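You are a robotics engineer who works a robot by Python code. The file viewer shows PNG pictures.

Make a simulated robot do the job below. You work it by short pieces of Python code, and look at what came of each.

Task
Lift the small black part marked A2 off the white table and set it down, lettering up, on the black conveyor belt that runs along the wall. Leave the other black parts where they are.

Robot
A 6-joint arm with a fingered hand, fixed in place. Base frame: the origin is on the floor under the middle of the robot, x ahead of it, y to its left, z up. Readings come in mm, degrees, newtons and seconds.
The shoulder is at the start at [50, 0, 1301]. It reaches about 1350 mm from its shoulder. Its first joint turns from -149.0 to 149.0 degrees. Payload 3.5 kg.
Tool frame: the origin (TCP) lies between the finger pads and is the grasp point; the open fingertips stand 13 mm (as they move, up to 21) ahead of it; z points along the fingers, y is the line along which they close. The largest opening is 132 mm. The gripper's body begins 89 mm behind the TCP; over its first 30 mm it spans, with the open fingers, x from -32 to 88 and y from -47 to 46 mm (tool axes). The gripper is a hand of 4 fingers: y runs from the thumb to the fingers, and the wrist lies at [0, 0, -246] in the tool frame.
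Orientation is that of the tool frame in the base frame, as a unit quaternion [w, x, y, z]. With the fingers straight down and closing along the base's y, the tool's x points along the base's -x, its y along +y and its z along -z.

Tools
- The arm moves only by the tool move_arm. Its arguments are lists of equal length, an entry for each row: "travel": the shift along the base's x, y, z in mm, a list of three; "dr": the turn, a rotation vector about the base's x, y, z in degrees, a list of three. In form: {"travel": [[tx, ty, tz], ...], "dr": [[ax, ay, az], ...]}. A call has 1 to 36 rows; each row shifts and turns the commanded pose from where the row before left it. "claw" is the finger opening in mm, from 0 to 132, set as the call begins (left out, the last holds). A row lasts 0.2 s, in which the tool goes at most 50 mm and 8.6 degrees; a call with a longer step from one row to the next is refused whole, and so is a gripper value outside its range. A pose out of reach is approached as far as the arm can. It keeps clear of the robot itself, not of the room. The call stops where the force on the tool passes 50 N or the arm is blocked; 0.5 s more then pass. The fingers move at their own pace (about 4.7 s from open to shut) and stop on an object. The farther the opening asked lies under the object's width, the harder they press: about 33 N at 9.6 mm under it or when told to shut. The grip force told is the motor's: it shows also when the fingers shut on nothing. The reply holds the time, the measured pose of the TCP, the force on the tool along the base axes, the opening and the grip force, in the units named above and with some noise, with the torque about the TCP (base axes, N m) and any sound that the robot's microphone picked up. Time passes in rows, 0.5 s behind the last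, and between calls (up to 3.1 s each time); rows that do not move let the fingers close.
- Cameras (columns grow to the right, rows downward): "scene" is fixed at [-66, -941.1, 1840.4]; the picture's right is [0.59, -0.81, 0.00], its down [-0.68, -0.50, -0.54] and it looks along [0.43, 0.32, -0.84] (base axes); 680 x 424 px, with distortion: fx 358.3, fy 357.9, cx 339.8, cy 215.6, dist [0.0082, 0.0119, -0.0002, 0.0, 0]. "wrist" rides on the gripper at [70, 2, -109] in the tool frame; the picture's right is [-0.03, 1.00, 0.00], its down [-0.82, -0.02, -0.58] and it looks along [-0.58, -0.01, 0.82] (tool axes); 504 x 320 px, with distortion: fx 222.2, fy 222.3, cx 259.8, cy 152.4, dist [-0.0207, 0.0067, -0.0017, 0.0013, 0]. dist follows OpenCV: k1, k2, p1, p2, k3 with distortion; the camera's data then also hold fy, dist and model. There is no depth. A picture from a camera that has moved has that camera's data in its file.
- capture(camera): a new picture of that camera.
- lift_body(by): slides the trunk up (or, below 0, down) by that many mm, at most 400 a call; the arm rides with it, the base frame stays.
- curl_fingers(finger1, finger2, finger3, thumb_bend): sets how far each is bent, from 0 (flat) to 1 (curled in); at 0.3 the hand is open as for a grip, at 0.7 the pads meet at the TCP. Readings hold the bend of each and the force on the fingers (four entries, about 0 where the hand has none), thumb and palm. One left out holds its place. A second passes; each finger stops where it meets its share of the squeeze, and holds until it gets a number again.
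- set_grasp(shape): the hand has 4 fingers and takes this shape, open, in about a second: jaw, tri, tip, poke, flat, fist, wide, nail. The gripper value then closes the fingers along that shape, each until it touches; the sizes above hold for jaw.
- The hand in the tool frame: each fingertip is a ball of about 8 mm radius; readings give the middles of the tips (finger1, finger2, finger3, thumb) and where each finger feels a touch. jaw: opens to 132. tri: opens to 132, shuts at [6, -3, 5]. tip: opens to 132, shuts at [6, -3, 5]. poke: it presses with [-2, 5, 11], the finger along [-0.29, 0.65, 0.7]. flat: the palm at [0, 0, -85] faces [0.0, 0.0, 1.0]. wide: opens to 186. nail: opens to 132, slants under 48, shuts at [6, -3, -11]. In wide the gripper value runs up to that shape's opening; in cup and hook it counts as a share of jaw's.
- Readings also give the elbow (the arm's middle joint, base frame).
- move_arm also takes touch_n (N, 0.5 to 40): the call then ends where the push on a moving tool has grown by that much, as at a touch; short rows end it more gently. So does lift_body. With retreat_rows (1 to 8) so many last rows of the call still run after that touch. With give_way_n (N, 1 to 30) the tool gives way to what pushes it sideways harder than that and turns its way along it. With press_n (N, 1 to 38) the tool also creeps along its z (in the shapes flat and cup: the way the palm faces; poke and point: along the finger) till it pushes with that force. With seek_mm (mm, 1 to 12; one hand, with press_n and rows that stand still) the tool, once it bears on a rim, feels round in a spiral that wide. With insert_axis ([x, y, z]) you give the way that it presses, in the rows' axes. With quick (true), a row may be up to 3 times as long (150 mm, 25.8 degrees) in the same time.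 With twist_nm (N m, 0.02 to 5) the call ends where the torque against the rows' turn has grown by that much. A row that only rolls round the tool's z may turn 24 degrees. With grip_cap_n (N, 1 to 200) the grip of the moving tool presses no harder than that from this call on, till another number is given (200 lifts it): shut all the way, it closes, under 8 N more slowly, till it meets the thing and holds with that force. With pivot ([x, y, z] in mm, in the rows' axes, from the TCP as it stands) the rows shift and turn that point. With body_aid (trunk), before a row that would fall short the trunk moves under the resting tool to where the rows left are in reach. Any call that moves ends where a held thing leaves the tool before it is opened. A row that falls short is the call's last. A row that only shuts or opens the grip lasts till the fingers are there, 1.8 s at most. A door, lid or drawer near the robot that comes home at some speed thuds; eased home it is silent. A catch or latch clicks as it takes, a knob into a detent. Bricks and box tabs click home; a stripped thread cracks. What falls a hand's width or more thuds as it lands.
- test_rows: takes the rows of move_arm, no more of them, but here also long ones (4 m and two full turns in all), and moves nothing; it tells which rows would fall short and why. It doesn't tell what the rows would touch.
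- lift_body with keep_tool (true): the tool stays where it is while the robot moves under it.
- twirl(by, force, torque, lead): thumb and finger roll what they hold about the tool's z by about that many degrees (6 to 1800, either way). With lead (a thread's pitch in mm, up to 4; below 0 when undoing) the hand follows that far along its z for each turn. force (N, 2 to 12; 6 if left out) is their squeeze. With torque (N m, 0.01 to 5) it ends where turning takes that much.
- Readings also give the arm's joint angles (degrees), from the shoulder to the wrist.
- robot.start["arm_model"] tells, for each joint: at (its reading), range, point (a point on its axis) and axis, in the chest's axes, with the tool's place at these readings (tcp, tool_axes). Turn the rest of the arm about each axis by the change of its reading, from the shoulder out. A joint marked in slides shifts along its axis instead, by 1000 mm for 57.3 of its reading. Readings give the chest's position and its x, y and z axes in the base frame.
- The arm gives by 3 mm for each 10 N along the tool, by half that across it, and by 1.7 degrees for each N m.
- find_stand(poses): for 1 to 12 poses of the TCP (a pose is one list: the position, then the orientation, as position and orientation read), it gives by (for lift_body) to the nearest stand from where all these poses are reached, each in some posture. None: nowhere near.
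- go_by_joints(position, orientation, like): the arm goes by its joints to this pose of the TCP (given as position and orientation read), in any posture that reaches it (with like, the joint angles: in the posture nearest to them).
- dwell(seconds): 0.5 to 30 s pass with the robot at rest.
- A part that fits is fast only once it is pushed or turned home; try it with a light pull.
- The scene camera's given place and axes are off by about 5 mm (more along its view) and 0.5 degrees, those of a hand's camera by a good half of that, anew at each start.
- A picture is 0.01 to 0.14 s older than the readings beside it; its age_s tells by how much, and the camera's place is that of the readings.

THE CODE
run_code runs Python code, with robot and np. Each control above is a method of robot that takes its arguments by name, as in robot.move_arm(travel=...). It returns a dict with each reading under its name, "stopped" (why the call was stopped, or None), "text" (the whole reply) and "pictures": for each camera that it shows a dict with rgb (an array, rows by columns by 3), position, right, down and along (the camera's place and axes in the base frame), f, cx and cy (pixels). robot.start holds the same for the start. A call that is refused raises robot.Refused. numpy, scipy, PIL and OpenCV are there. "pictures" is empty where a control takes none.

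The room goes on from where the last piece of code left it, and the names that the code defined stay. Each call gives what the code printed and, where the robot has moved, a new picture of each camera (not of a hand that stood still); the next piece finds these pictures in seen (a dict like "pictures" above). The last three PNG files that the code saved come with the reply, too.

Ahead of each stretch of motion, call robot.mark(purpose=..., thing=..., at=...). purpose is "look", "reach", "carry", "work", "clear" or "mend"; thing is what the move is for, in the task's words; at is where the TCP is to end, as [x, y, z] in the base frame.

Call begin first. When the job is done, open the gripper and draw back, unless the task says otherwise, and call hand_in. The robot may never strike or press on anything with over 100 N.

Request:
begin()

```text
The code runs in /workdir/runs/start0.
time: 0.0
position: [486.1, -437.7, 1054.1]
orientation: [-0.001, 0.0, 1.0, 0.0]
ft_force: [-0.1, -0.3, -1.0]
wrist_torque: [0.01, 0.02, 0.0]
gripper_width: 132.0
finger_force: 0.1
shape: jaw
bend: [0.3, 0.3, 0.3, 0.3]
finger forces: [0.1, 0.0, 0.1, 0.0, 0.1, 0.0]
fingertips: [[18.1, 74.1, 4.7], [-17.9, 73.5, 4.8], [-17.6, -73.5, 5.1], [17.7, -73.3, 4.8]]
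joint angles: [45.1, 0.0, 4.8, 3.1, 0.0, -90.0, -135.1]
elbow: [416.0, -365.4, 1300.8]
trunk travel left (down, up): [-966.0, 4.0]
chest position: [0.3, -0.6, 1300.6]
chest axes: [[1.0, 0.0002, 0.0], [-0.0002, 1.0, 0.0], [0.0, 0.0, 1.0]]
at 0 s; pictures: scene, wrist
```

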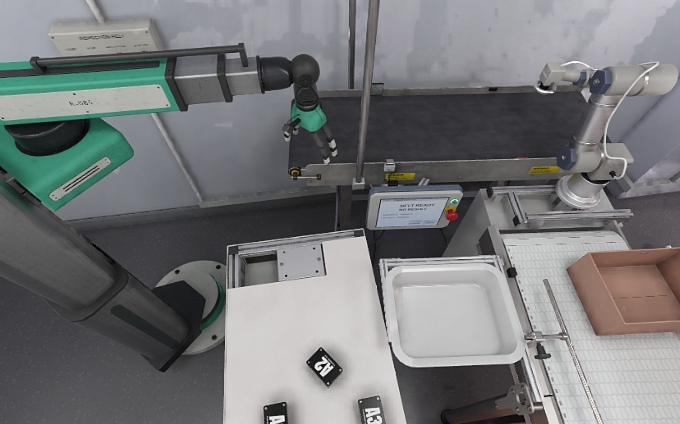

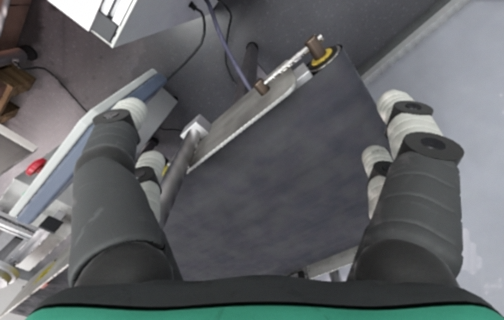

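```python
from PIL import Image
import cv2
s=robot.start
print({k:v for k,v in s.items() if k not in('pictures','text')})
for k,p in s['pictures'].items():
    print(k,{a:b for a,b in p.items() if a!='rgb'})
sc=s['pictures']['scene']; wr=s['pictures']['wrist']
Image.fromarray(sc['rgb']).resize((2040,1272),Image.LANCZOS).save('sc.png')
Image.fromarray(wr['rgb']).resize((1512,960),Image.LANCZOS).save('wr.png')
Image.fromarray(sc['rgb'][320:424,240:410]).resize((1360,832),Image.BICUBIC).save('crop.png')
```

```text
{'stopped': None, 'time': 0.0, 'position': [486.1, -437.7, 1054.1], 'orientation': [-0.001, 0.0, 1.0, 0.0], 'ft_force': [-0.1, -0.3, -1.0], 'wrist_torque': [0.01, 0.02, 0.0], 'gripper_width': 132.0, 'finger_force': 0.1, 'shape': 'jaw', 'bend': [0.3, 0.3, 0.3, 0.3], 'finger forces': [0.1, 0.0, 0.1, 0.0, 0.1, 0.0], 'fingertips': [[18.1, 74.1, 4.7], [-17.9, 73.5, 4.8], [-17.6, -73.5, 5.1], [17.7, -73.3, 4.8]], 'joint angles': [45.1, 0.0, 4.8, 3.1, 0.0, -90.0, -135.1], 'elbow': [416.0, -365.4, 1300.8], 'trunk travel left (down, up)': [-966.0, 4.0], 'chest position': [0.3, -0.6, 1300.6], 'chest axes': [[1.0, 0.0002, 0.0], [-0.0002, 1.0, 0.0], [0.0, 0.0, 1.0]], 'arm_model': {'at': [45.09, 0.01, 4.84, 3.1, -0.01, -90.0, -135.1], 'range': [[-147.0, 147.0], [0.0, 0.0], [0.0, 18.0], [0.0, 18.0], [-164.0, 164.0], [-115.0, 115.0], [-172.0, 172.0]], 'point': [[50.0, 0.0, -110.0], [50.0, 0.0, 0.0], [363.8, -314.8, 0.0], [416.1, -367.4, 0.0], [416.1, -367.4, 0.0], [486.7, -438.2, 0.0], [486.7, -438.2, -65.0]], 'axis': [[0.0, 0.0, -1.0], [0.0, 0.0, 0.0], [0.7059, -0.7083, 0.0], [0.7059, -0.7083, 0.0], [0.7059, -0.7083, 0.0], [-0.7083, -0.7059, 0.0001], [-0.0001, 0.0, -1.0]], 'slides': [False, False, True, True, False, False, False], 'tcp': [486.7, -438.2, -246.3], 'tool_axes':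 [[-1.0, -0.0001, 0.0001], [-0.0002, 1.0, 0.0], [-0.0001, 0.0, -1.0]]}}
scene {'position': array([ -66. , -941.1, 1840.4]), 'right': array([ 0.5898, -0.8075,  0.    ]), 'down': array([-0.6811, -0.4975, -0.5372]), 'along': array([ 0.4338,  0.3169, -0.8434]), 'f': 358.3, 'cx': 339.8, 'cy': 215.6, 'fy': 357.9, 'dist': array([ 0.0082,  0.0119, -0.0002,  0.    ,  0.    ]), 'model': 'radial', 'age_s': 0.089}
wrist {'position': array([ 417.7, -437.7, 1162.9]), 'right': array([ 2.430e-02,  9.997e-01, -1.000e-04]), 'down': array([ 0.8163, -0.0198,  0.5772]), 'along': array([ 0.577 , -0.0142, -0.8166]), 'f': 222.2, 'cx': 259.8, 'cy': 152.4, 'fy': 222.3, 'dist': array([-0.0207,  0.0067, -0.0017,  0.0013,  0.    ]), 'model': 'radial', 'age_s': 0.097}
at 0 s; pictures: wr.png, crop.png
```

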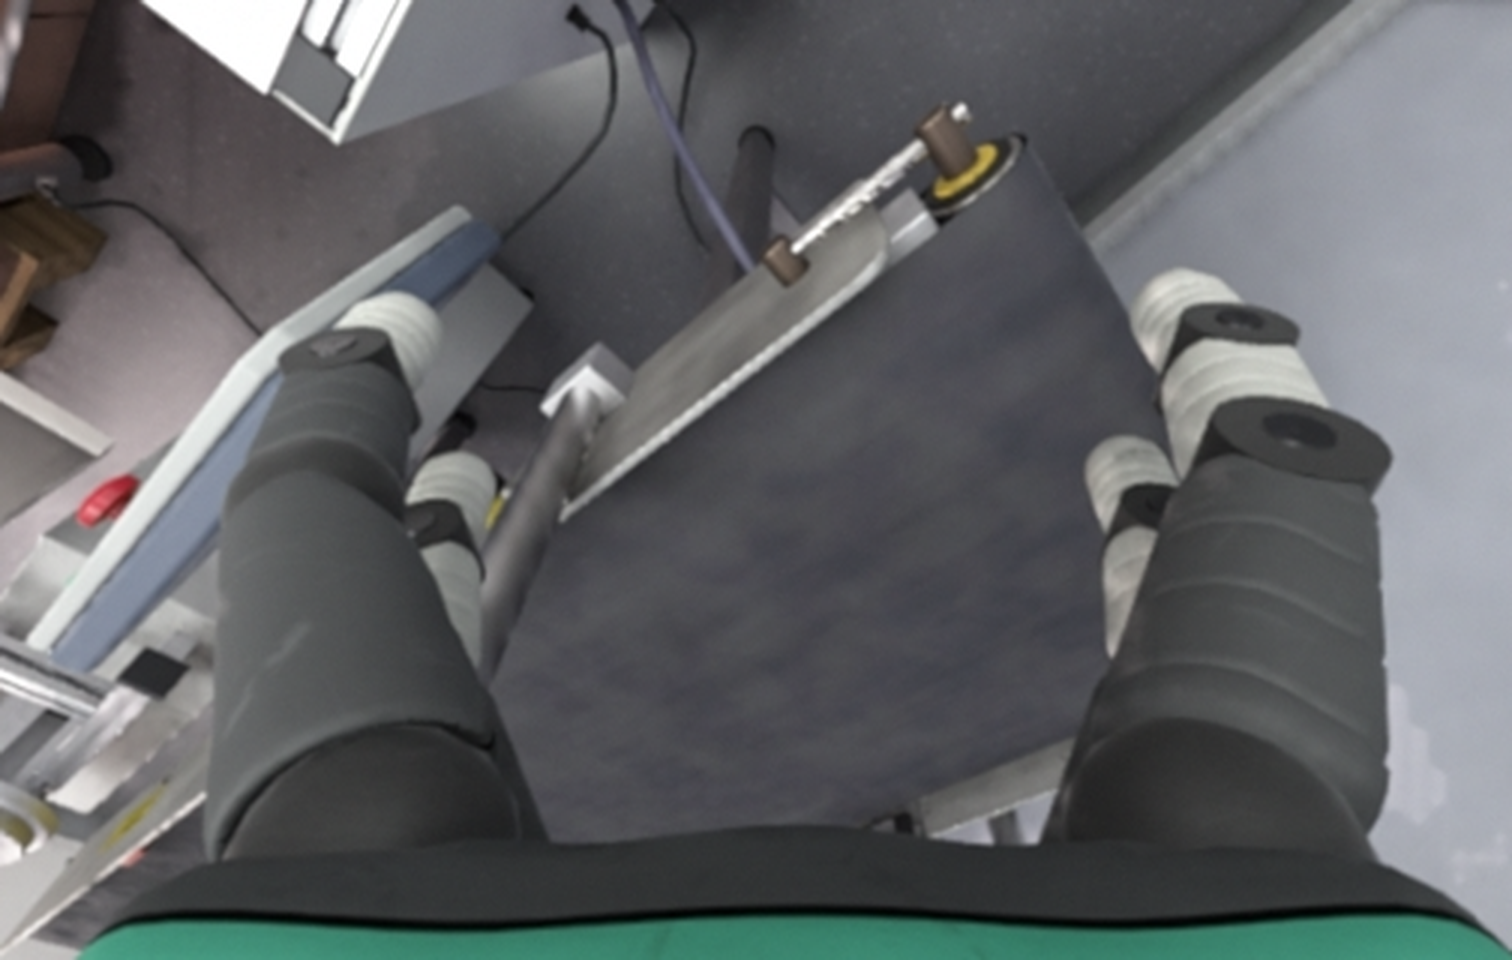

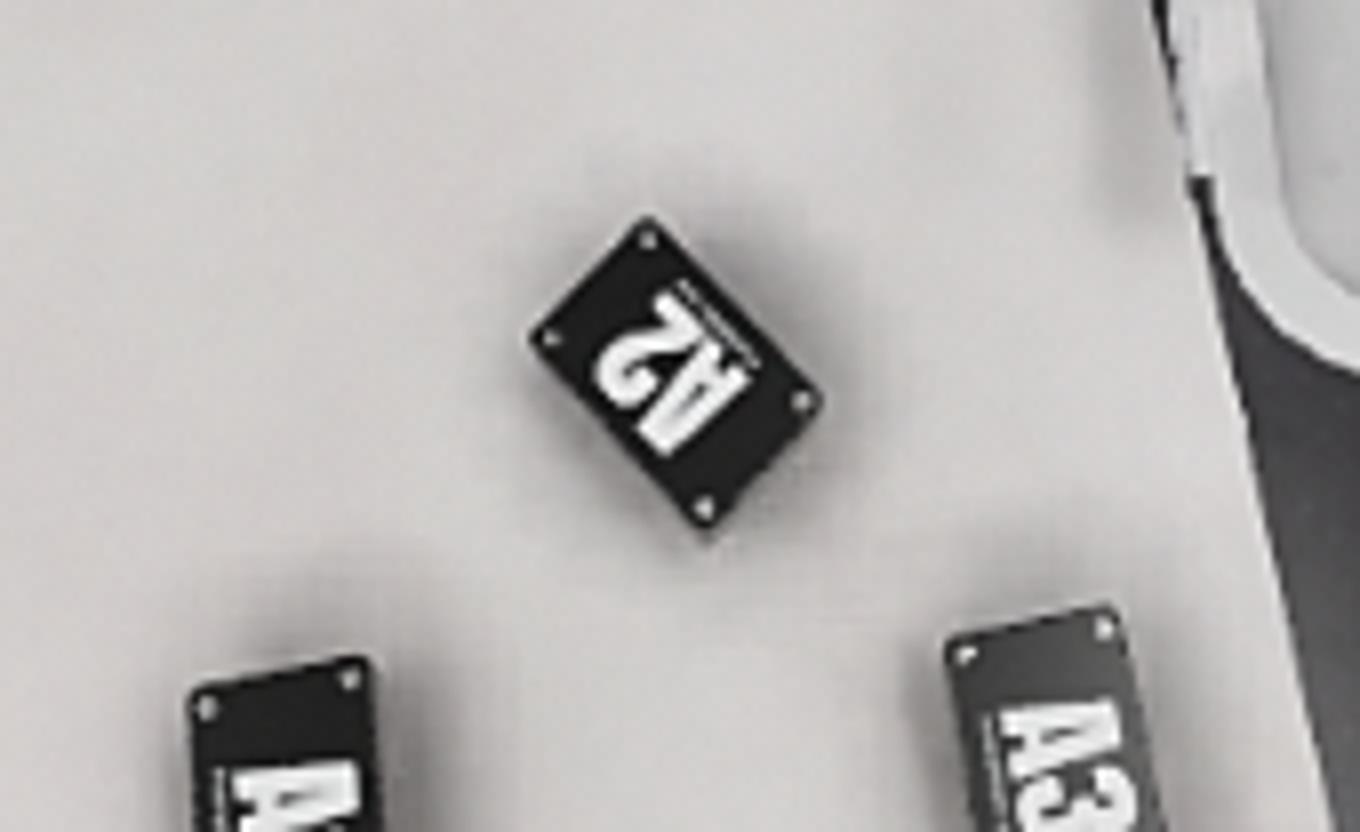

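View /workdir/runs/start0/sc.png

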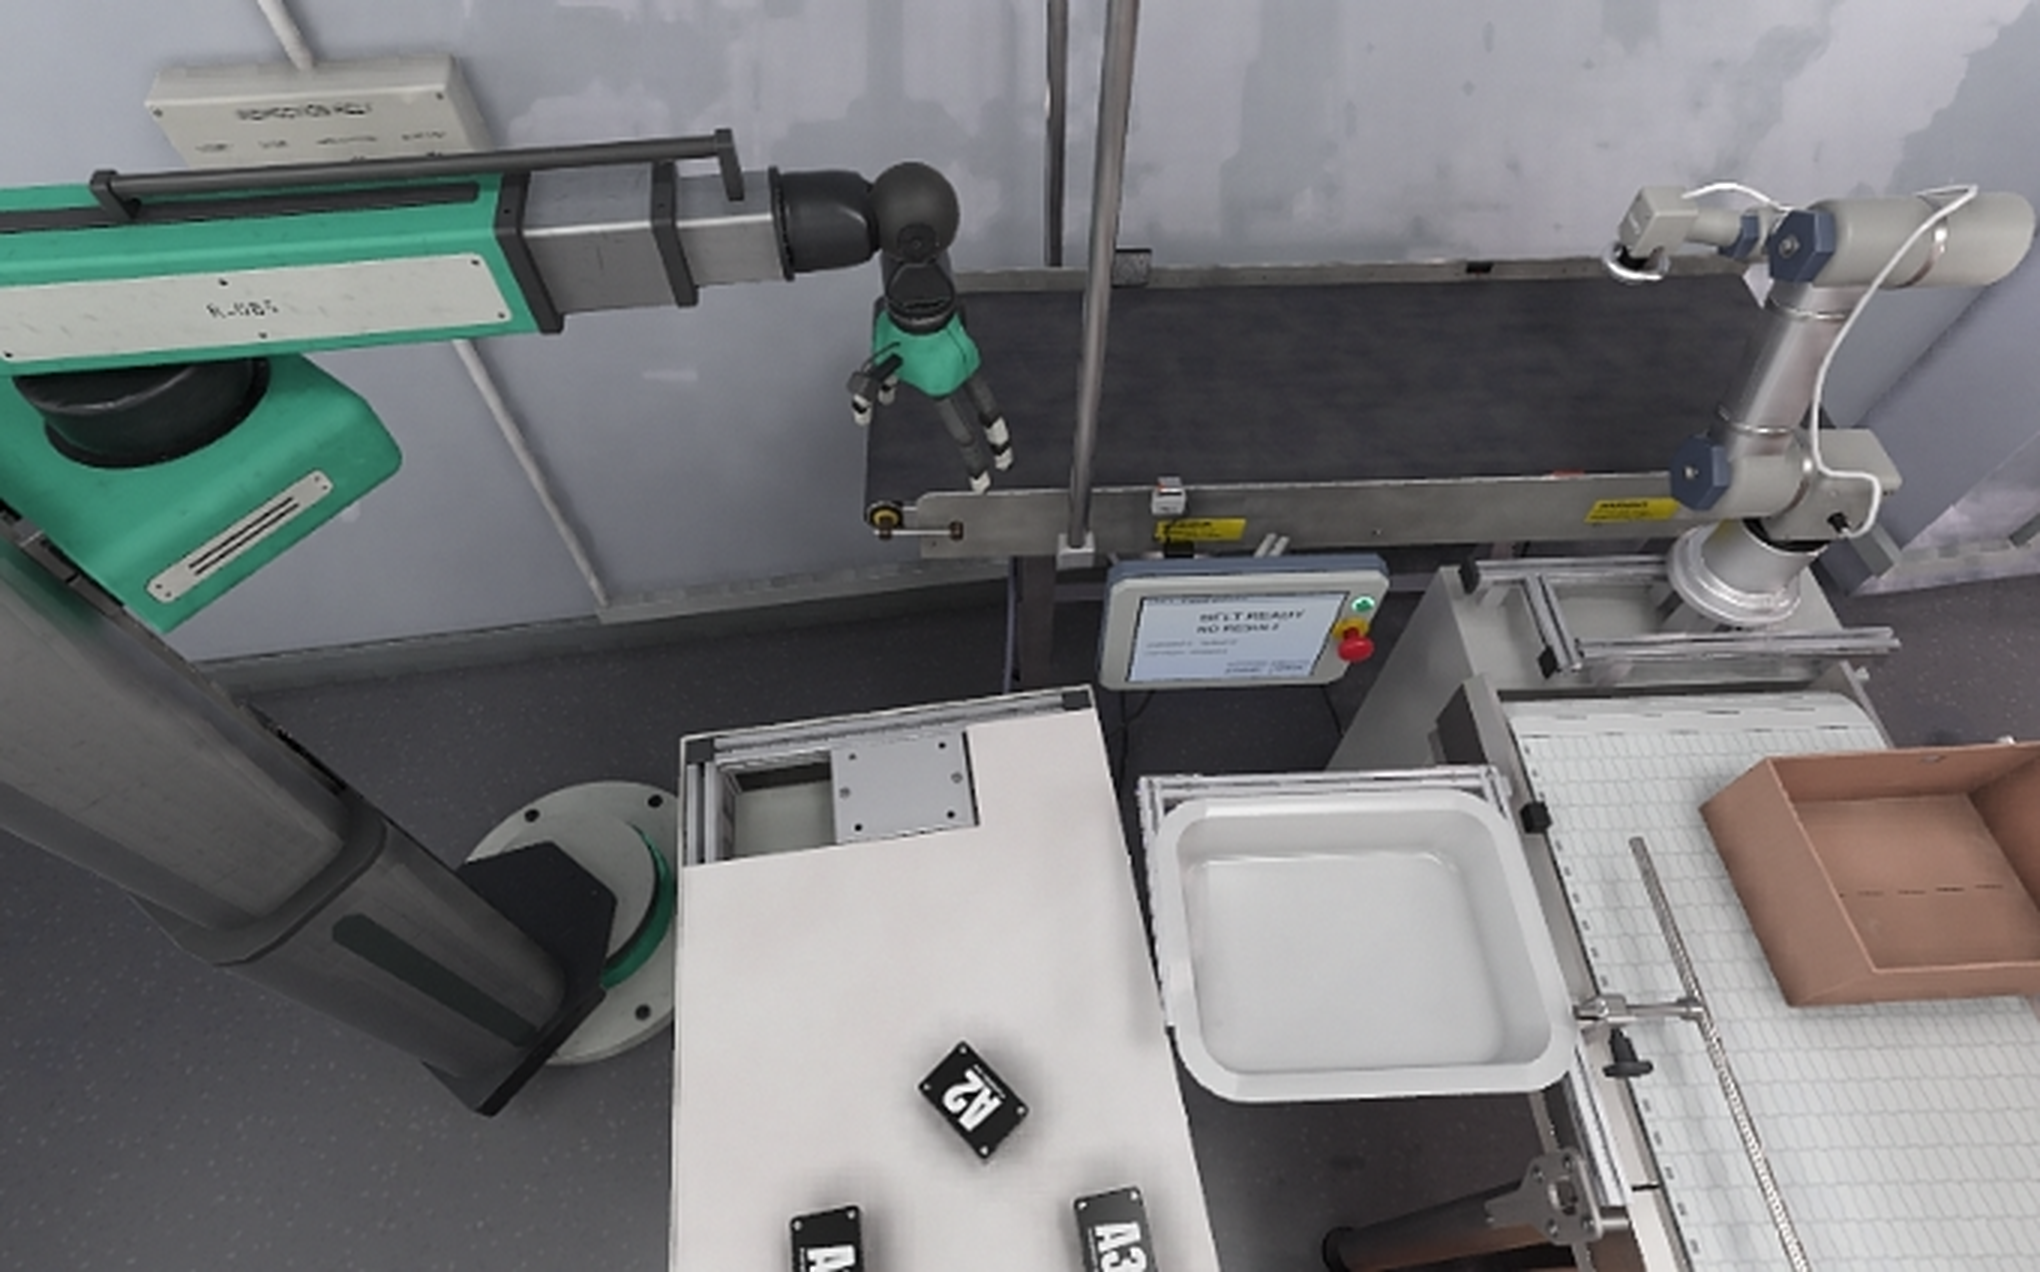

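```python
def ray(p,u,v):
    K=np.array([[p['f'],0,p['cx']],[0,p['fy'],p['cy']],[0,0,1]])
    x,y=cv2.undistortPoints(np.array([[[u,v]]],float),K,np.array(p['dist'],float))[0,0]
    d=x*np.array(p['right'])+y*np.array(p['down'])+np.array(p['along'])
    return np.array(p['position'],float),d/np.linalg.norm(d)
def atz(p,u,v,z):
    o,d=ray(p,u,v); return o+d*(z-o[2])/d[2]
def tri(*obs):
    A=np.zeros((3,3));b=np.zeros(3);R=[]
    for p,u,v in obs:
        o,d=ray(p,u,v);M=np.eye(3)-np.outer(d,d);A+=M;b+=M@o;R.append((o,M))
    X=np.linalg.solve(A,b)
    return X.round(1),[round(float(np.linalg.norm(M@(X-o))),1) for o,M in R]
def proj(p,X):
    X=np.atleast_2d(np.array(X,float))-p['position']
    c=np.stack([X@p['right'],X@p['down'],X@p['along']],1)
    K=np.array([[p['f'],0,p['cx']],[0,p['fy'],p['cy']],[0,0,1]])
    return cv2.projectPoints(c,np.zeros(3),np.zeros(3),K,np.array(p['dist'],float))[0][:,0]
t=lambda u,v:((u+.5)/3-.5,(v+.5)/3-.5)
for n,a,b in [('table corner',(1090,686),(338,143)),('white corner',(1094,711),(268,94)),('roller',(884,517),(965,172)),('brown',(957,530),(785,260)),('polebase',(1077,542),(580,398)),('panel',(1113,563),(480,225))]:
    print(n,tri((sc,*t(*a)),(wr,*t(*b))))
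print(proj(sc,[[486.1-18,-437.7+74,1049],[486.1+18,-437.7+74,1049],[486.1+18,-437.7-74,1049],[486.1-18,-437.7-74,1049]])*3+1)
Image.fromarray(sc['rgb'][140:270,270:440]).resize((1360,1040),Image.BICUBIC).save('crop.png')
```

```text
table corner (array([ 468.5, -649.3,  818.1]), [3.6, 3.6])
white corner (array([ 445.6, -671.5,  819.7]), [5.1, 5.1])
roller (array([ 470.1, -367.5,  903.9]), [5.9, 5.9])
brown (array([ 506.1, -437.3,  896.4]), [1.9, 1.9])
polebase (array([ 586.3, -544. ,  869.5]), [0.9, 0.9])
panel (array([ 532.4, -588.1,  883.5]), [41.0, 41.0])
[[ 870.0757681   423.51047234]
 [ 893.01388769  402.69360698]
 [1009.66098213  467.11294409]
 [ 987.44781309  489.83651293]]
at 0 s; pictures: crop.png
```

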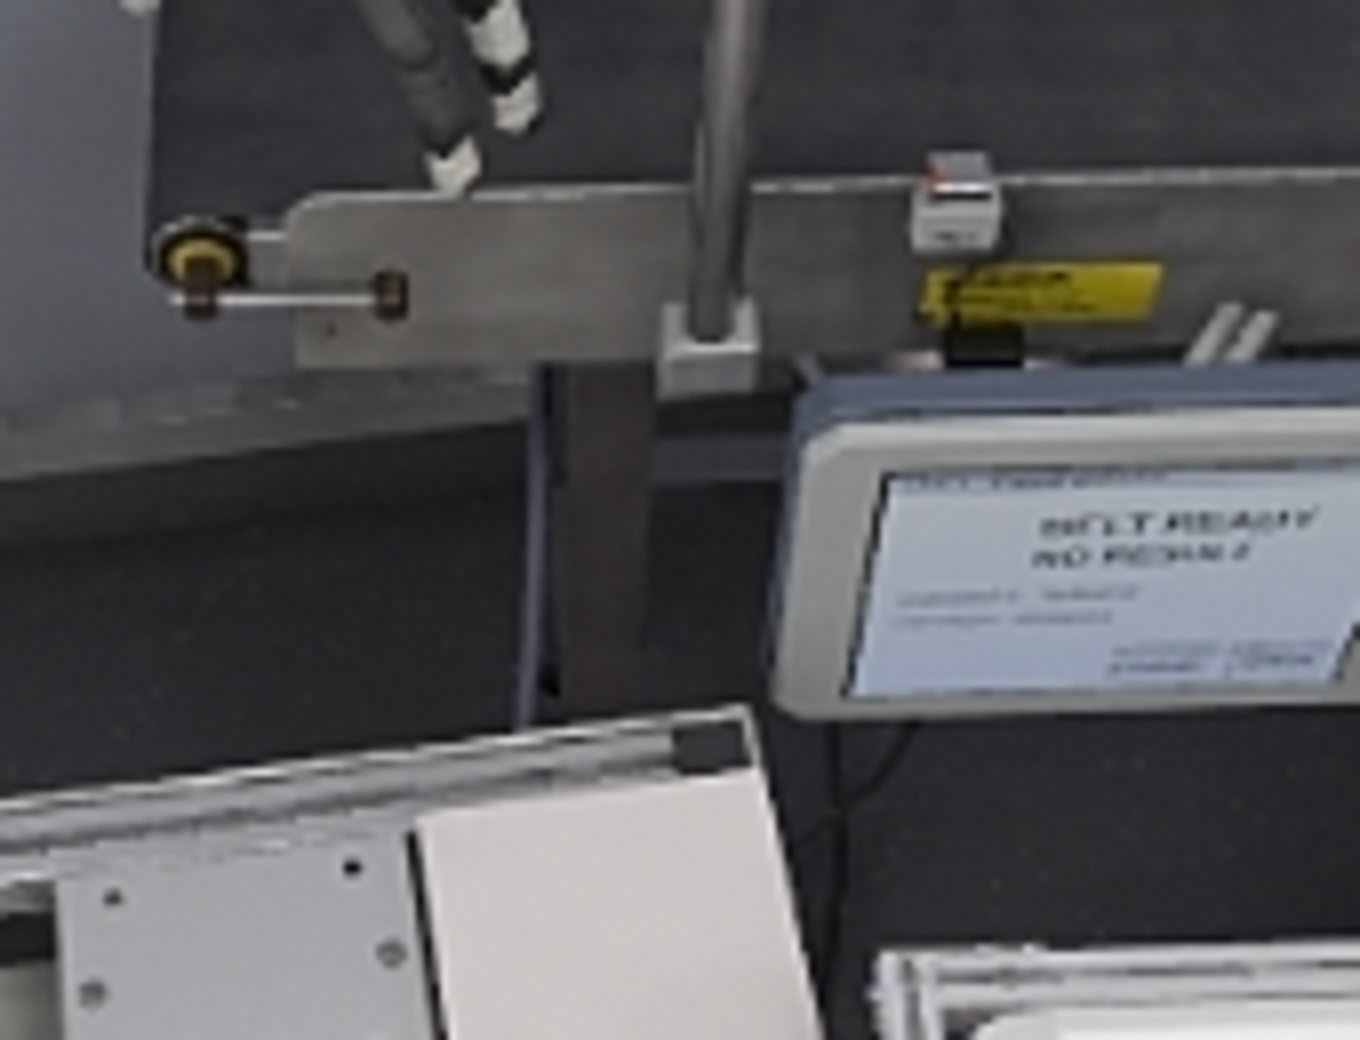

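```python
c8=lambda u,v:(240+(u+.5)/8-.5,320+(v+.5)/8-.5)
cor=[c8(648,210),c8(828,400),c8(708,538),c8(522,338)]
for z in (830,850,870):
    P=np.array([atz(sc,*c,z) for c in cor]); print(z,P.round(1).tolist(),P.mean(0).round(1),[np.linalg.norm(P[i]-P[(i+1)%4]).round(1) for i in range(4)],[np.degrees(np.arctan2(*(P[(i+1)%4]-P[i])[1::-1])).round(1) for i in range(4)])
print('A1',atz(sc,*t(825,1250),850),'A3',atz(sc,*t(1115,1240),850))
for n,a in [('belt near L',(868,500)),('belt far L',(878,300)),('far mid',(1300,287)),('far R',(1740,275)),('near mid',(1300,482)),('far pole',(1053,266))]:
    print(n,atz(sc,*t(*a),925).round())
def ortho(p,z,x0,x1,y0,y1,res):
    xs=np.arange(x0,x1,res);ys=np.arange(y1,y0,-res)
    X,Y=np.meshgrid(xs,ys);P=np.stack([X.ravel(),Y.ravel(),np.full(X.size,z)],1)
    Q=P-p['position'];c=np.stack([Q@p['right'],Q@p['down'],Q@p['along']],1)
    x=c[:,0]/c[:,2];y=c[:,1]/c[:,2];r2=x*x+y*y;k1,k2,p1,p2,k3=p['dist']
    g=1+k1*r2+k2*r2*r2
    u=(x*g+2*p1*x*y+p2*(r2+2*x*x))*p['f']+p['cx'];v=(y*g+p1*(r2+2*y*y)+2*p2*x*y)*p['fy']+p['cy']
    u[c[:,2]<=0]=-1
    return cv2.remap(p['rgb'],u.reshape(X.shape).astype('f4'),v.reshape(X.shape).astype('f4'),cv2.INTER_CUBIC)
def grid(im,x0,x1,y0,y1,res,st):
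    im=im.copy()
    for x in range(int(np.ceil(x0/st)*st),int(x1),st):
        u=int((x-x0)/res);cv2.line(im,(u,0),(u,im.shape[0]),(255,255,0),1);cv2.putText(im,str(x),(u+2,14),0,.45,(255,60,60),1)
    for y in range(int(np.ceil(y0/st)*st),int(y1),st):
        v=int((y1-y)/res);cv2.line(im,(0,v),(im.shape[1],v),(255,255,0),1);cv2.putText(im,str(y),(2,v-2),0,.45,(255,60,60),1)
    return im
Image.fromarray(grid(ortho(sc,925,-200,1300,-1300,100,1.25),-200,1300,-1300,100,1.25,100)).save('o.png')
print(robot.test_rows(travel=[[-200,-200,0],[-200,-150,0],[0,0,-100],[0,0,-110]],dr=[[0,0,0]]*4)['text'])
```

```text
830 [[84.4, -766.6, 830.0], [72.0, -850.9, 830.0], [16.1, -843.9, 830.0], [27.7, -757.9, 830.0]] [  50.  -804.8  830. ] [np.float64(85.2), np.float64(56.2), np.float64(86.8), np.float64(57.4)] [np.float64(-98.4), np.float64(172.8), np.float64(82.4), np.float64(-8.7)]
850 [[81.5, -770.0, 850.0], [69.2, -852.7, 850.0], [14.5, -845.8, 850.0], [25.8, -761.5, 850.0]] [  47.8 -807.5  850. ] [np.float64(83.5), np.float64(55.1), np.float64(85.1), np.float64(56.3)] [np.float64(-98.4), np.float64(172.8), np.float64(82.4), np.float64(-8.7)]
870 [[78.5, -773.5, 870.0], [66.5, -854.5, 870.0], [12.9, -847.7, 870.0], [23.9, -765.1, 870.0]] [  45.5 -810.2  870. ] [np.float64(81.9), np.float64(54.0), np.float64(83.4), np.float64(55.2)] [np.float64(-98.4), np.float64(172.8), np.float64(82.4), np.float64(-8.7)]
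A1 [-112.34361824 -780.73756175  850.        ] A3 [  30.64915072 -964.93263987  850.        ]
belt near L [ 462. -347.  925.]
belt far L [ 722. -142.  925.]
far mid [1059. -563.  925.]
far R [ 1407. -1008.   925.]
near mid [ 767. -720.  925.]
far pole [ 907. -283.  925.]
would fall short: row 2, 3, 4 (row 2: joint 6 at its end (1 is at the shoulder); short by 63.0 mm and 1.0 degrees; no clear posture reaches the last pose from here; with body_aid the robot looks for a place from which the rows are in reach)
fingertips at the last pose, as now bent (base frame): [[69.0, -714.0, 839.0], [105.0, -714.0, 839.0], [105.0, -862.0, 839.0], [69.0, -862.0, 839.0]]
at 0 s; pictures: scene, wrist, o.png
```

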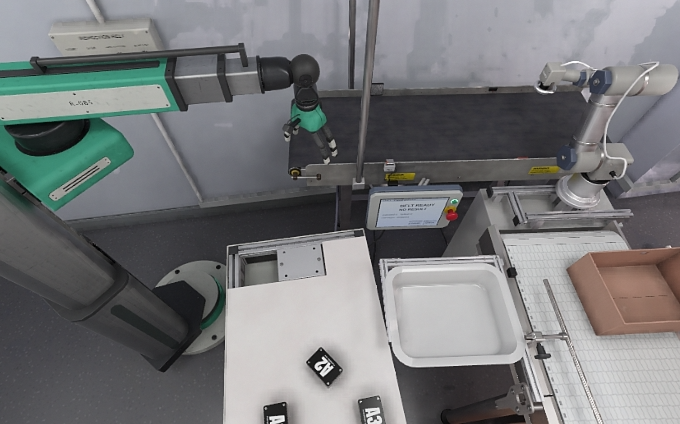

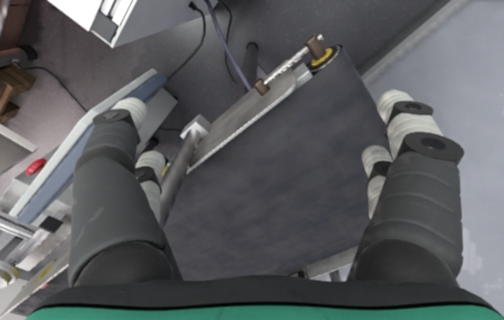

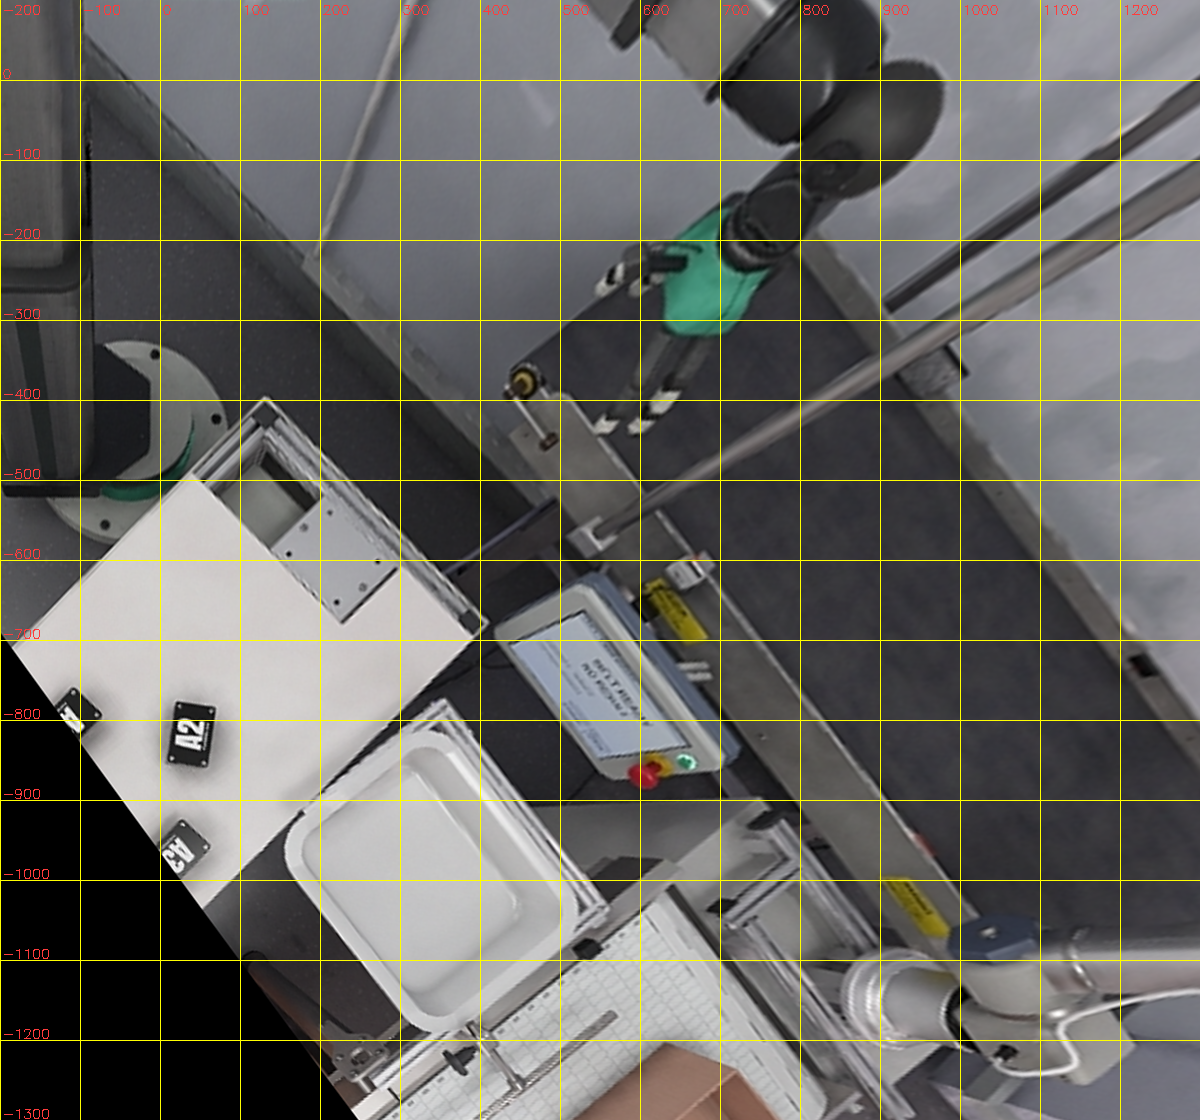

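```python
print(proj(sc,[[586,-544,z] for z in (870,1000,1200,1400,1500)])*3+1)
print(robot.test_rows(travel=[[-219,-185,0],[-219,-185,0],[0,0,-50],[0,0,-50],[0,0,-110]],dr=[[0,0,-49],[0,0,-49],[0,0,0],[0,0,0],[0,0,0]])['text'])
from scipy.spatial.transform import Rotation as Rot
R0=Rot.from_quat([0,1,0,0])
def quat(yaw):
    q=(Rot.from_euler('z',yaw,degrees=True)*R0).as_quat();return [q[3],q[0],q[1],q[2]]
print(robot.find_stand(poses=[[48,-807,845]+quat(-98.3)]))
print(robot.find_stand(poses=[[48,-807,845]+quat(-98.3),[660,-350,1000]+quat(-50)]))
```

```text
[[1076.37407835  542.49118798]
 [1081.87848857  465.00763849]
 [1092.86272445  310.61692731]
 [1108.73227577   88.36629557]
 [1119.72140295  -64.67591087]]
would fall short: row 3, 4, 5 (row 3: the arm can't take that pose from this posture; short by 49.0 mm and 0.0 degrees; no clear posture reaches the last pose from here; with body_aid the robot looks for a place from which the rows are in reach)
fingertips at the last pose, as now bent (base frame): [[124.0, -801.0, 839.0], [119.0, -836.0, 839.0], [-27.0, -816.0, 839.0], [-22.0, -780.0, 839.0]]
{'stopped': None, 'text': 'by: None', 'by': None, 'pictures': {}}
{'stopped': None, 'text': 'by: None', 'by': None, 'pictures': {}}
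at 0 s; pictures: scene, wrist
```

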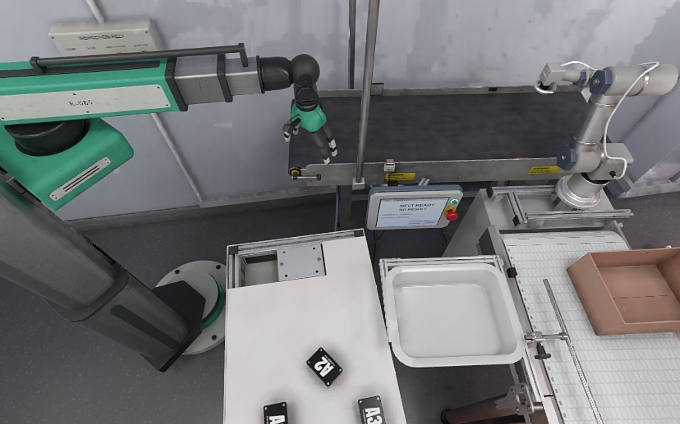

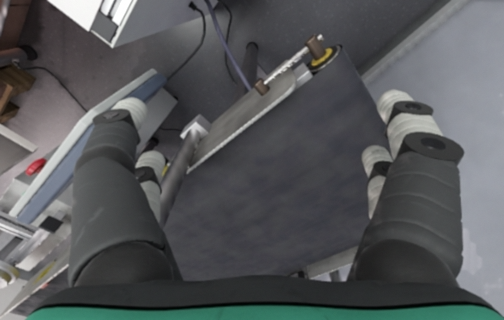

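```python
def prof(n,ramp=3):
    w=np.minimum(1,np.minimum(np.arange(n)+1,n-np.arange(n))/(ramp+.5));return w/w.sum()
def line(d,yaw,n,ramp=3):
    w=prof(n,ramp);return dict(travel=[(np.array(d,float)*a).tolist() for a in w],dr=[[0,0,float(yaw*a)] for a in w])
cmd=np.array([486.1,-437.7,1054.1]);yaw=0
tgt=np.array([98,-765,1054.1])
rows=line(tgt-cmd,-94,16)
print(robot.test_rows(**rows)['text'])
robot.mark(purpose='reach',thing='small black part marked A2',at=[48,-807,840])
r=robot.move_arm(claw=90,**rows);cmd=tgt;yaw=-94
print(r['text'])
```

```text
every row is in reach
fingertips at the last pose, as now bent (base frame): [[174.0, -753.0, 1049.0], [171.0, -789.0, 1049.0], [23.0, -779.0, 1049.0], [26.0, -743.0, 1049.0]]
time: 3.3
position: [149.3, -723.2, 1054.2]
orientation: [0.001, 0.656, 0.754, -0.001]
ft_force: [-0.8, -1.1, 1.0]
wrist_torque: [0.02, -0.03, 0.01]
gripper_width: 87.4
finger_force: 0.1
shape: jaw
bend: [0.43, 0.43, 0.43, 0.44]
finger forces: [0.1, 0.0, 0.0, 0.0, 0.1, 0.0]
fingertips: [[18.7, 52.0, 4.4], [-18.1, 52.9, 5.4], [-17.4, -52.2, 4.2], [18.0, -53.2, 4.8]]
joint angles: [82.2, 0.0, 7.9, 6.3, -0.1, -89.8, -90.2]
elbow: [132.6, -623.9, 1300.0]
out of reach, approached as far as the arm can: row 14 (row 14: the arm can't take that pose from this posture; short by 34.0 mm and 6.0 degrees)
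joints allow a turn about the tool's z of: [260.0, -80.0]
trunk travel left (down, up): [-966.0, 4.0]
chest position: [0.2, -0.8, 1300.6]
chest axes: [[1.0, -0.0001, 0.0001], [0.0001, 1.0, 0.0001], [-0.0001, -0.0001, 1.0]]
at 3 s; pictures: scene, wrist
```

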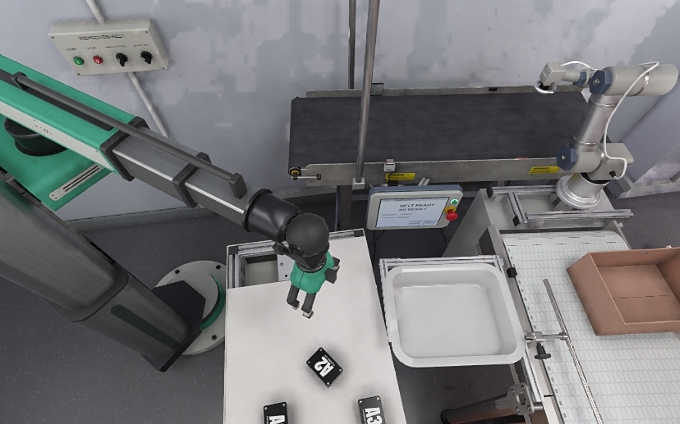

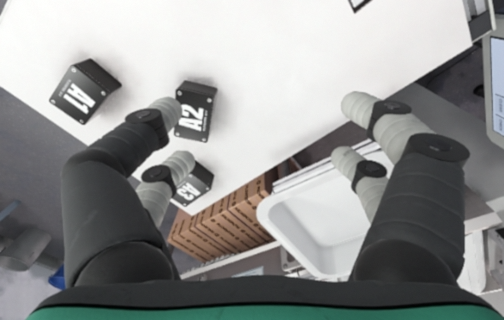

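```python
w1=seen['wrist'];s1=seen['scene']
print({a:b for a,b in w1.items() if a!='rgb'})
Image.fromarray(w1['rgb'][45:215,40:240]).resize((1400,1190),Image.BICUBIC).save('crop.png')
Image.fromarray(s1['rgb'][340:395,295:355]).resize((1200,1100),Image.BICUBIC).save('crop2.png')
print(robot.test_rows(travel=[[0,0,0]],dr=[[0,0,0]])['text'])
print(robot.test_rows(**line([-101,-84,0],-16,6,2))['text'])
```

```text
{'position': array([ 141.6, -655. , 1162.2]), 'right': array([ 0.9935,  0.1134, -0.0016]), 'down': array([ 0.0934, -0.8091,  0.5803]), 'along': array([ 0.0644, -0.5766, -0.8145]), 'f': 222.2, 'cx': 259.8, 'cy': 152.4, 'fy': 222.3, 'dist': array([-0.0207,  0.0067, -0.0017,  0.0013,  0.    ]), 'model': 'radial', 'age_s': 0.112}
every row is in reach
fingertips at the last pose, as now bent (base frame): [[198.0, -697.0, 1046.0], [203.0, -733.0, 1046.0], [99.0, -748.0, 1046.0], [94.0, -712.0, 1046.0]]
would fall short: row 5 (row 5: the arm can't take that pose from this posture; short by 22.0 mm and 3.0 degrees; no clear posture reaches the last pose from here; with body_aid the robot looks for a place from which the rows are in reach)
fingertips at the last pose, as now bent (base frame): [[102.0, -796.0, 1046.0], [97.0, -832.0, 1046.0], [-8.0, -817.0, 1046.0], [-3.0, -781.0, 1046.0]]
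at 3 s; pictures: scene, wrist, crop.png, crop2.png
```

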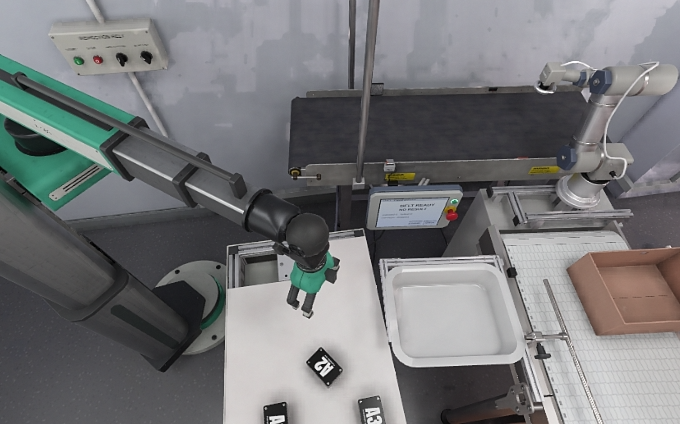

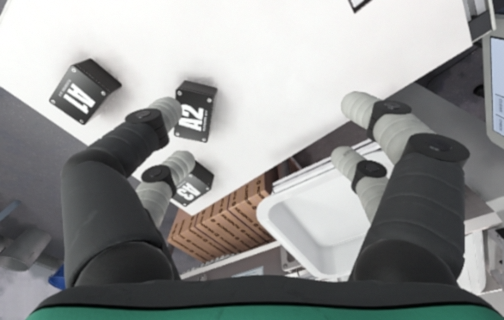

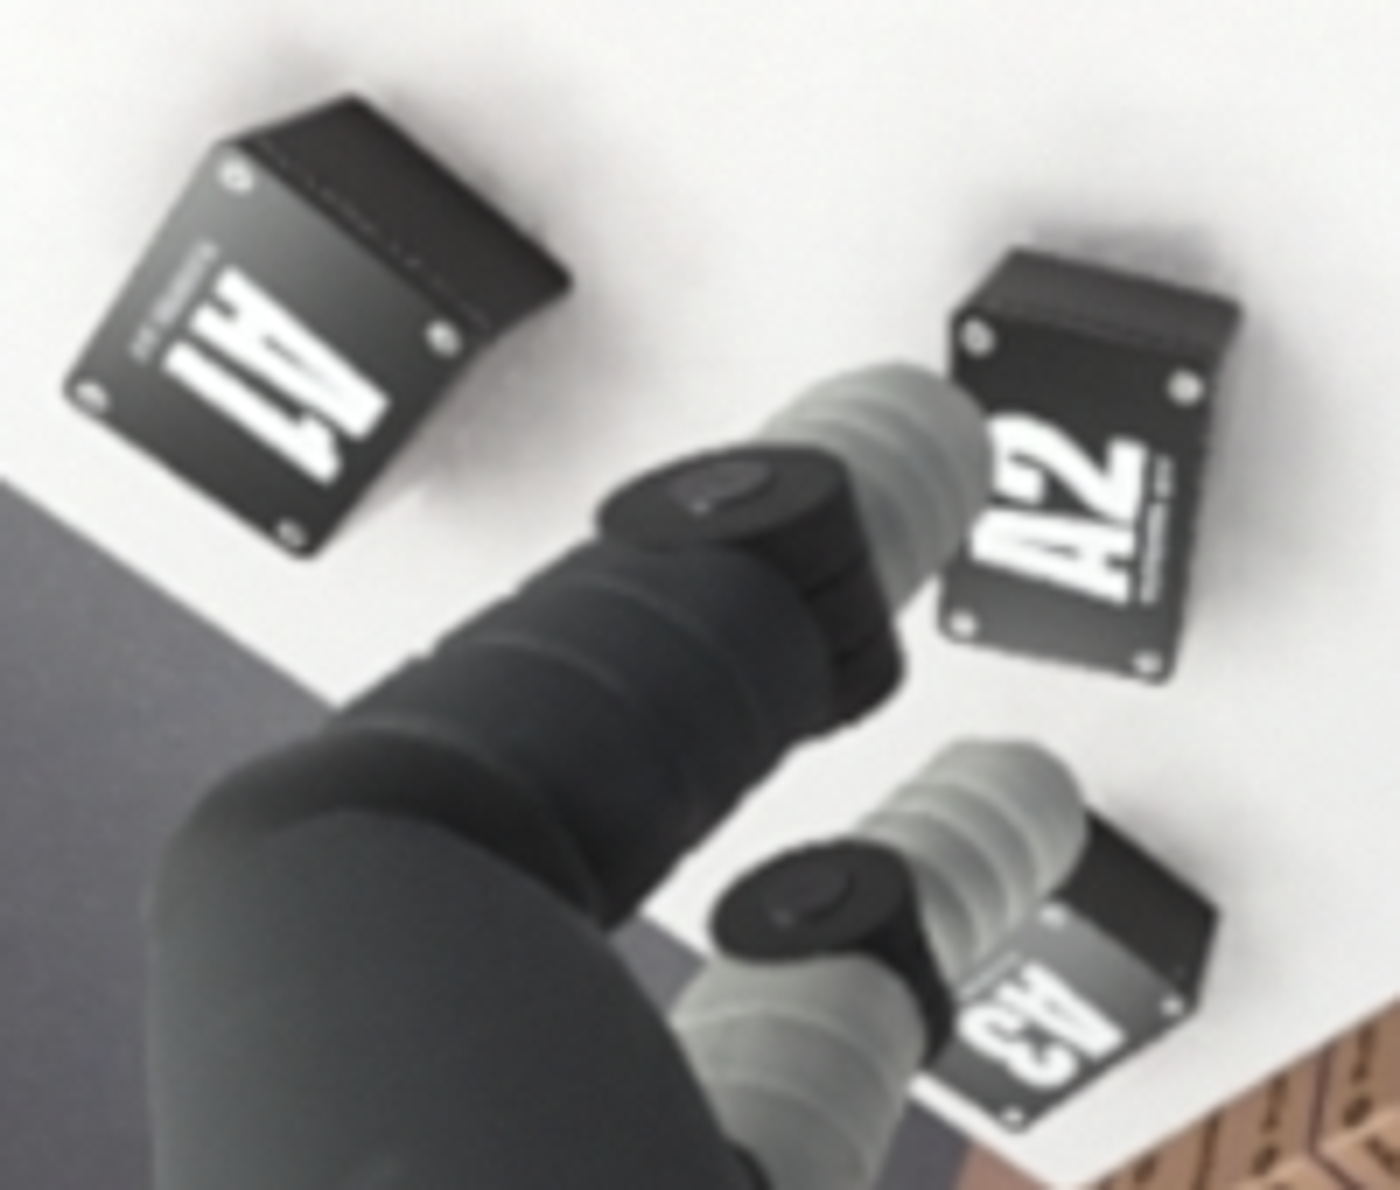

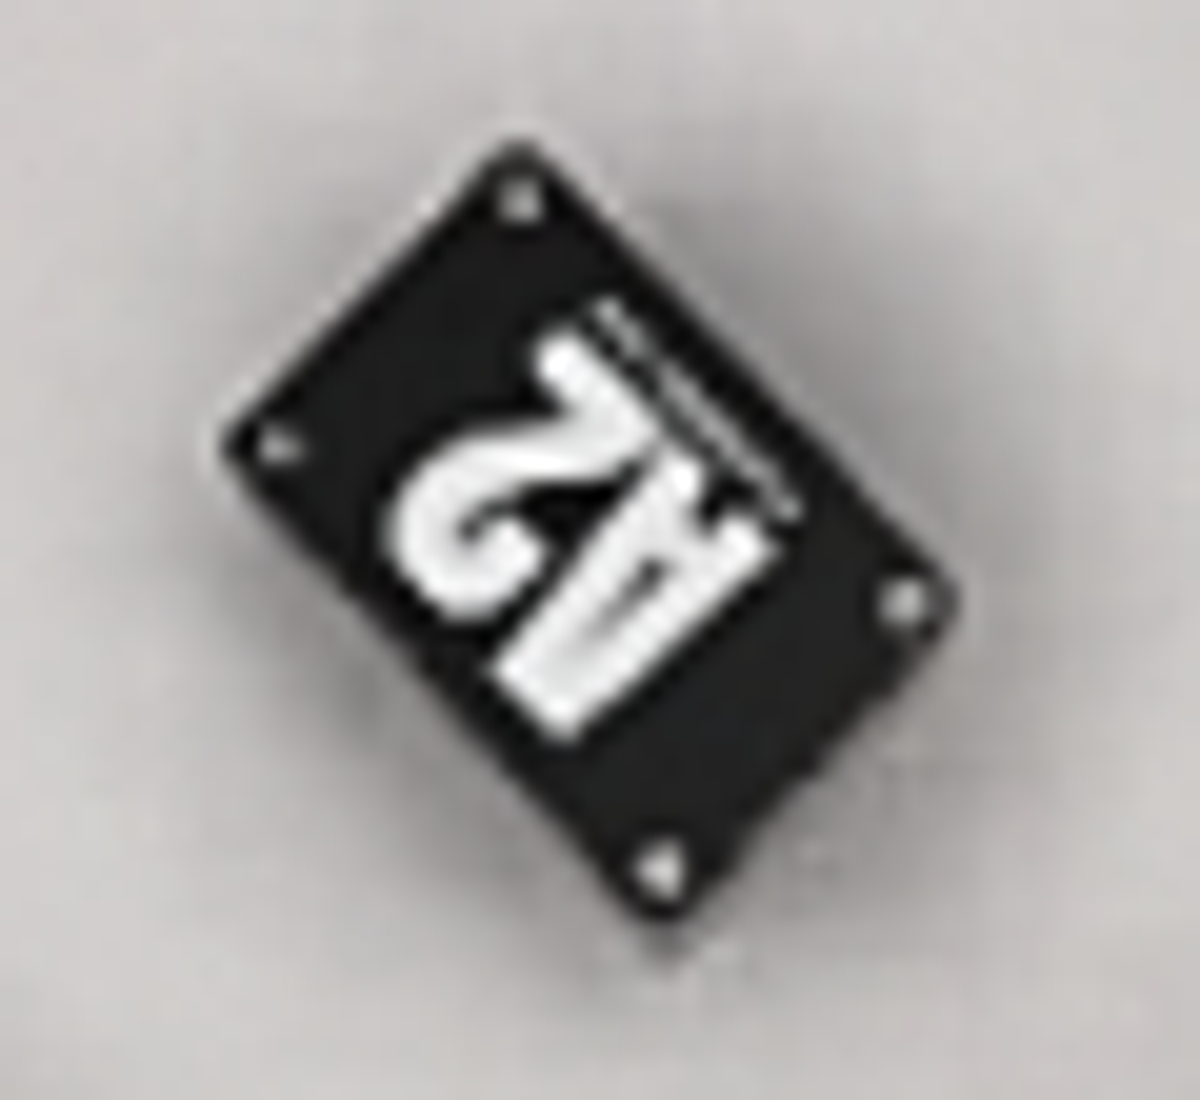

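```python
cw=lambda u,v:(40+(u+.5)/7-.5,45+(v+.5)/7-.5)
cs=lambda u,v:(295+(u+.5)/20-.5,340+(v+.5)/20-.5)
SS=[cs(520,200),cs(903,603),cs(660,868),cs(277,443)]
WW=[cw(1185,386),cw(1147,663),cw(962,625),cw(977,336)]
P=[]
for a,b in zip(SS,WW):
    X,e=tri((s1,*a),(w1,*b));print(X,e);P.append(X)
P=np.array(P);print(P.mean(0));zt=P[:,2].mean()
Q=np.array([atz(w1,*b,zt) for b in WW]);print(Q.round(1),Q.mean(0),[np.degrees(np.arctan2(*(Q[(i+1)%4]-Q[i])[1::-1])).round(1) for i in range(4)],[np.linalg.norm(Q[i]-Q[(i+1)%4]).round(1) for i in range(4)])
Q=np.array([atz(s1,*b,zt) for b in SS]);print(Q.round(1),Q.mean(0),[np.degrees(np.arctan2(*(Q[(i+1)%4]-Q[i])[1::-1])).round(1) for i in range(4)],[np.linalg.norm(Q[i]-Q[(i+1)%4]).round(1) for i in range(4)])
for top,bot in [((952,312),(1015,247)),((1220,372),(1245,300)),((225,138),(352,92)),((482,338),(577,283))]:
    T=atz(w1,*cw(*top),zt);o,d=ray(w1,*cw(*bot));k=(T-o)[:2]@d[:2]/(d[:2]@d[:2]);print(T.round(1),(o+k*d).round(1))
print('notch',tri((s1,*t(978,826)),(w1,354.5,13)))
for dz in (-6,-3,0,1,2,3,4,6,8):
    rows=line([-101,-84,0],-16,6,2);rows['travel'][0][2]=dz
    print(dz,robot.test_rows(**rows)['text'][:130].replace('\n',' | '))
```

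```text
[  77.6 -780.9  862.9] [6.3, 6.3]
[  67.8 -849.5  862. ] [6.0, 6.0]
[  25.7 -844.   860.9] [6.9, 6.9]
[  35.9 -774.8  861.5] [6.9, 6.9]
[  51.75  -812.3    861.825]
[[  82.9 -784.6  861.8]
 [  73.  -852.5  861.8]
 [  31.8 -847.1  861.8]
 [  41.6 -778.7  861.8]] [  57.32159746 -815.71404718  861.825     ] [np.float64(-98.3), np.float64(172.6), np.float64(81.9), np.float64(-8.2)] [np.float64(68.6), np.float64(41.5), np.float64(69.1), np.float64(41.7)]
[[  72.3 -777.7  861.8]
 [  62.3 -846.9  861.8]
 [  19.8 -840.6  861.8]
 [  30.3 -770.8  861.8]] [  46.17526484 -809.00640492  861.825     ] [np.float64(-98.2), np.float64(171.5), np.float64(81.4), np.float64(-9.4)] [np.float64(69.9), np.float64(43.0), np.float64(70.6), np.float64(42.5)]
[  37.1 -774.3  861.8] [  37.6 -774.7  819.1]
[  90.  -780.8  861.8] [  88.6 -780.2  821.3]
[ -96.  -755.6  861.8] [ -96.  -755.8  823.9]
[ -58.2 -790.2  861.8] [ -57.6 -791.1  825.7]
notch (array([ 250.1, -660. ,  857.8]), [2.5, 2.5])
-6 would fall short: row 1, 5 (row 1: the arm can't take that pose from this posture; short by 12.0 mm and 1.0 degrees; no clear post
-3 would fall short: row 1, 5 (row 1: the arm can't take that pose from this posture; short by 8.0 mm and 1.0 degrees; no clear postu
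0 would fall short: row 5 (row 5: the arm can't take that pose from this posture; short by 22.0 mm and 3.0 degrees; no clear posture
1 would fall short: row 5 (row 5: the arm can't take that pose from this posture; short by 11.0 mm and 1.0 degrees; no clear posture
2 every row is in reach | fingertips at the last pose, as now bent (base frame): [[102.0, -796.0, 1048.0], [97.0, -832.0, 1048.0], [-8
3 would fall short: row 1, 5 (row 1: the arm can't take that pose from this posture; short by 6.0 mm and 1.0 degrees; another postur
4 would fall short: row 1, 5 (row 1: the arm can't take that pose from this posture; short by 7.0 mm and 1.0 degrees; another postur
6 would fall short: row 1, 5 (row 1: the arm can't take that pose from this posture; short by 11.0 mm and 1.0 degrees; no clear post
8 would fall short: row 1, 5 (row 1: the arm can't take that pose from this posture; short by 12.0 mm and 1.0 degrees; no clear post
at 3 s; pictures: scene, wrist
```

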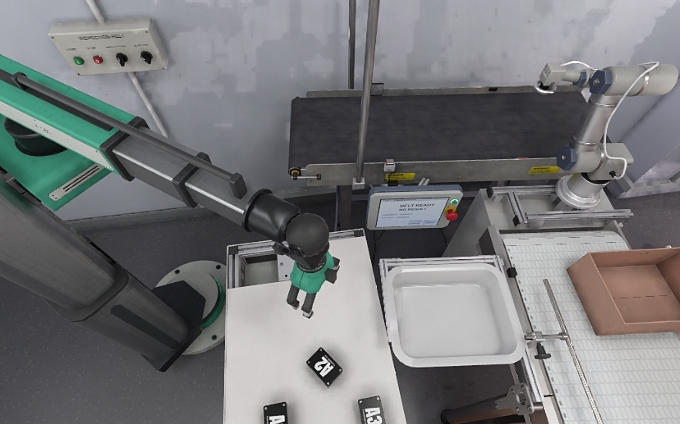

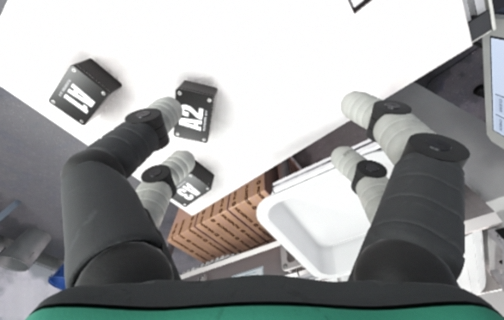

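```python
def Rof(r):
    q=r['orientation'];return Rot.from_quat([q[1],q[2],q[3],q[0]])
def tips(r): return Rof(r).apply(np.array(r['fingertips']))+np.array(r['position'])
def overlay(p,r,box,k,name):
    x0,y0,x1,y1=box
    im=np.array(Image.fromarray(p['rgb'][y0:y1,x0:x1]).resize(((x1-x0)*k,(y1-y0)*k),Image.BICUBIC))
    for T in tips(r):
        d=T-p['position'];d/=np.linalg.norm(d);a=np.cross(d,[1,0,0]);a/=np.linalg.norm(a);b=np.cross(d,a)
        C=[T+8*(a*np.cos(t_)+b*np.sin(t_)) for t_ in np.linspace(0,6.283,30)]
        uv=(proj(p,C)-[x0,y0]+.5)*k-.5
        cv2.polylines(im,[uv.round().astype(np.int32)],True,(255,0,0),1)
    Image.fromarray(im).save(name)
overlay(w1,r,(100,70,440,220),4,'a.png')
overlay(s1,r,(275,245,355,325),12,'b.png')
overlay(sc,s,(270,105,350,175),12,'c.png')
```

```text
at 3 s; pictures: a.png, b.png, c.png
```

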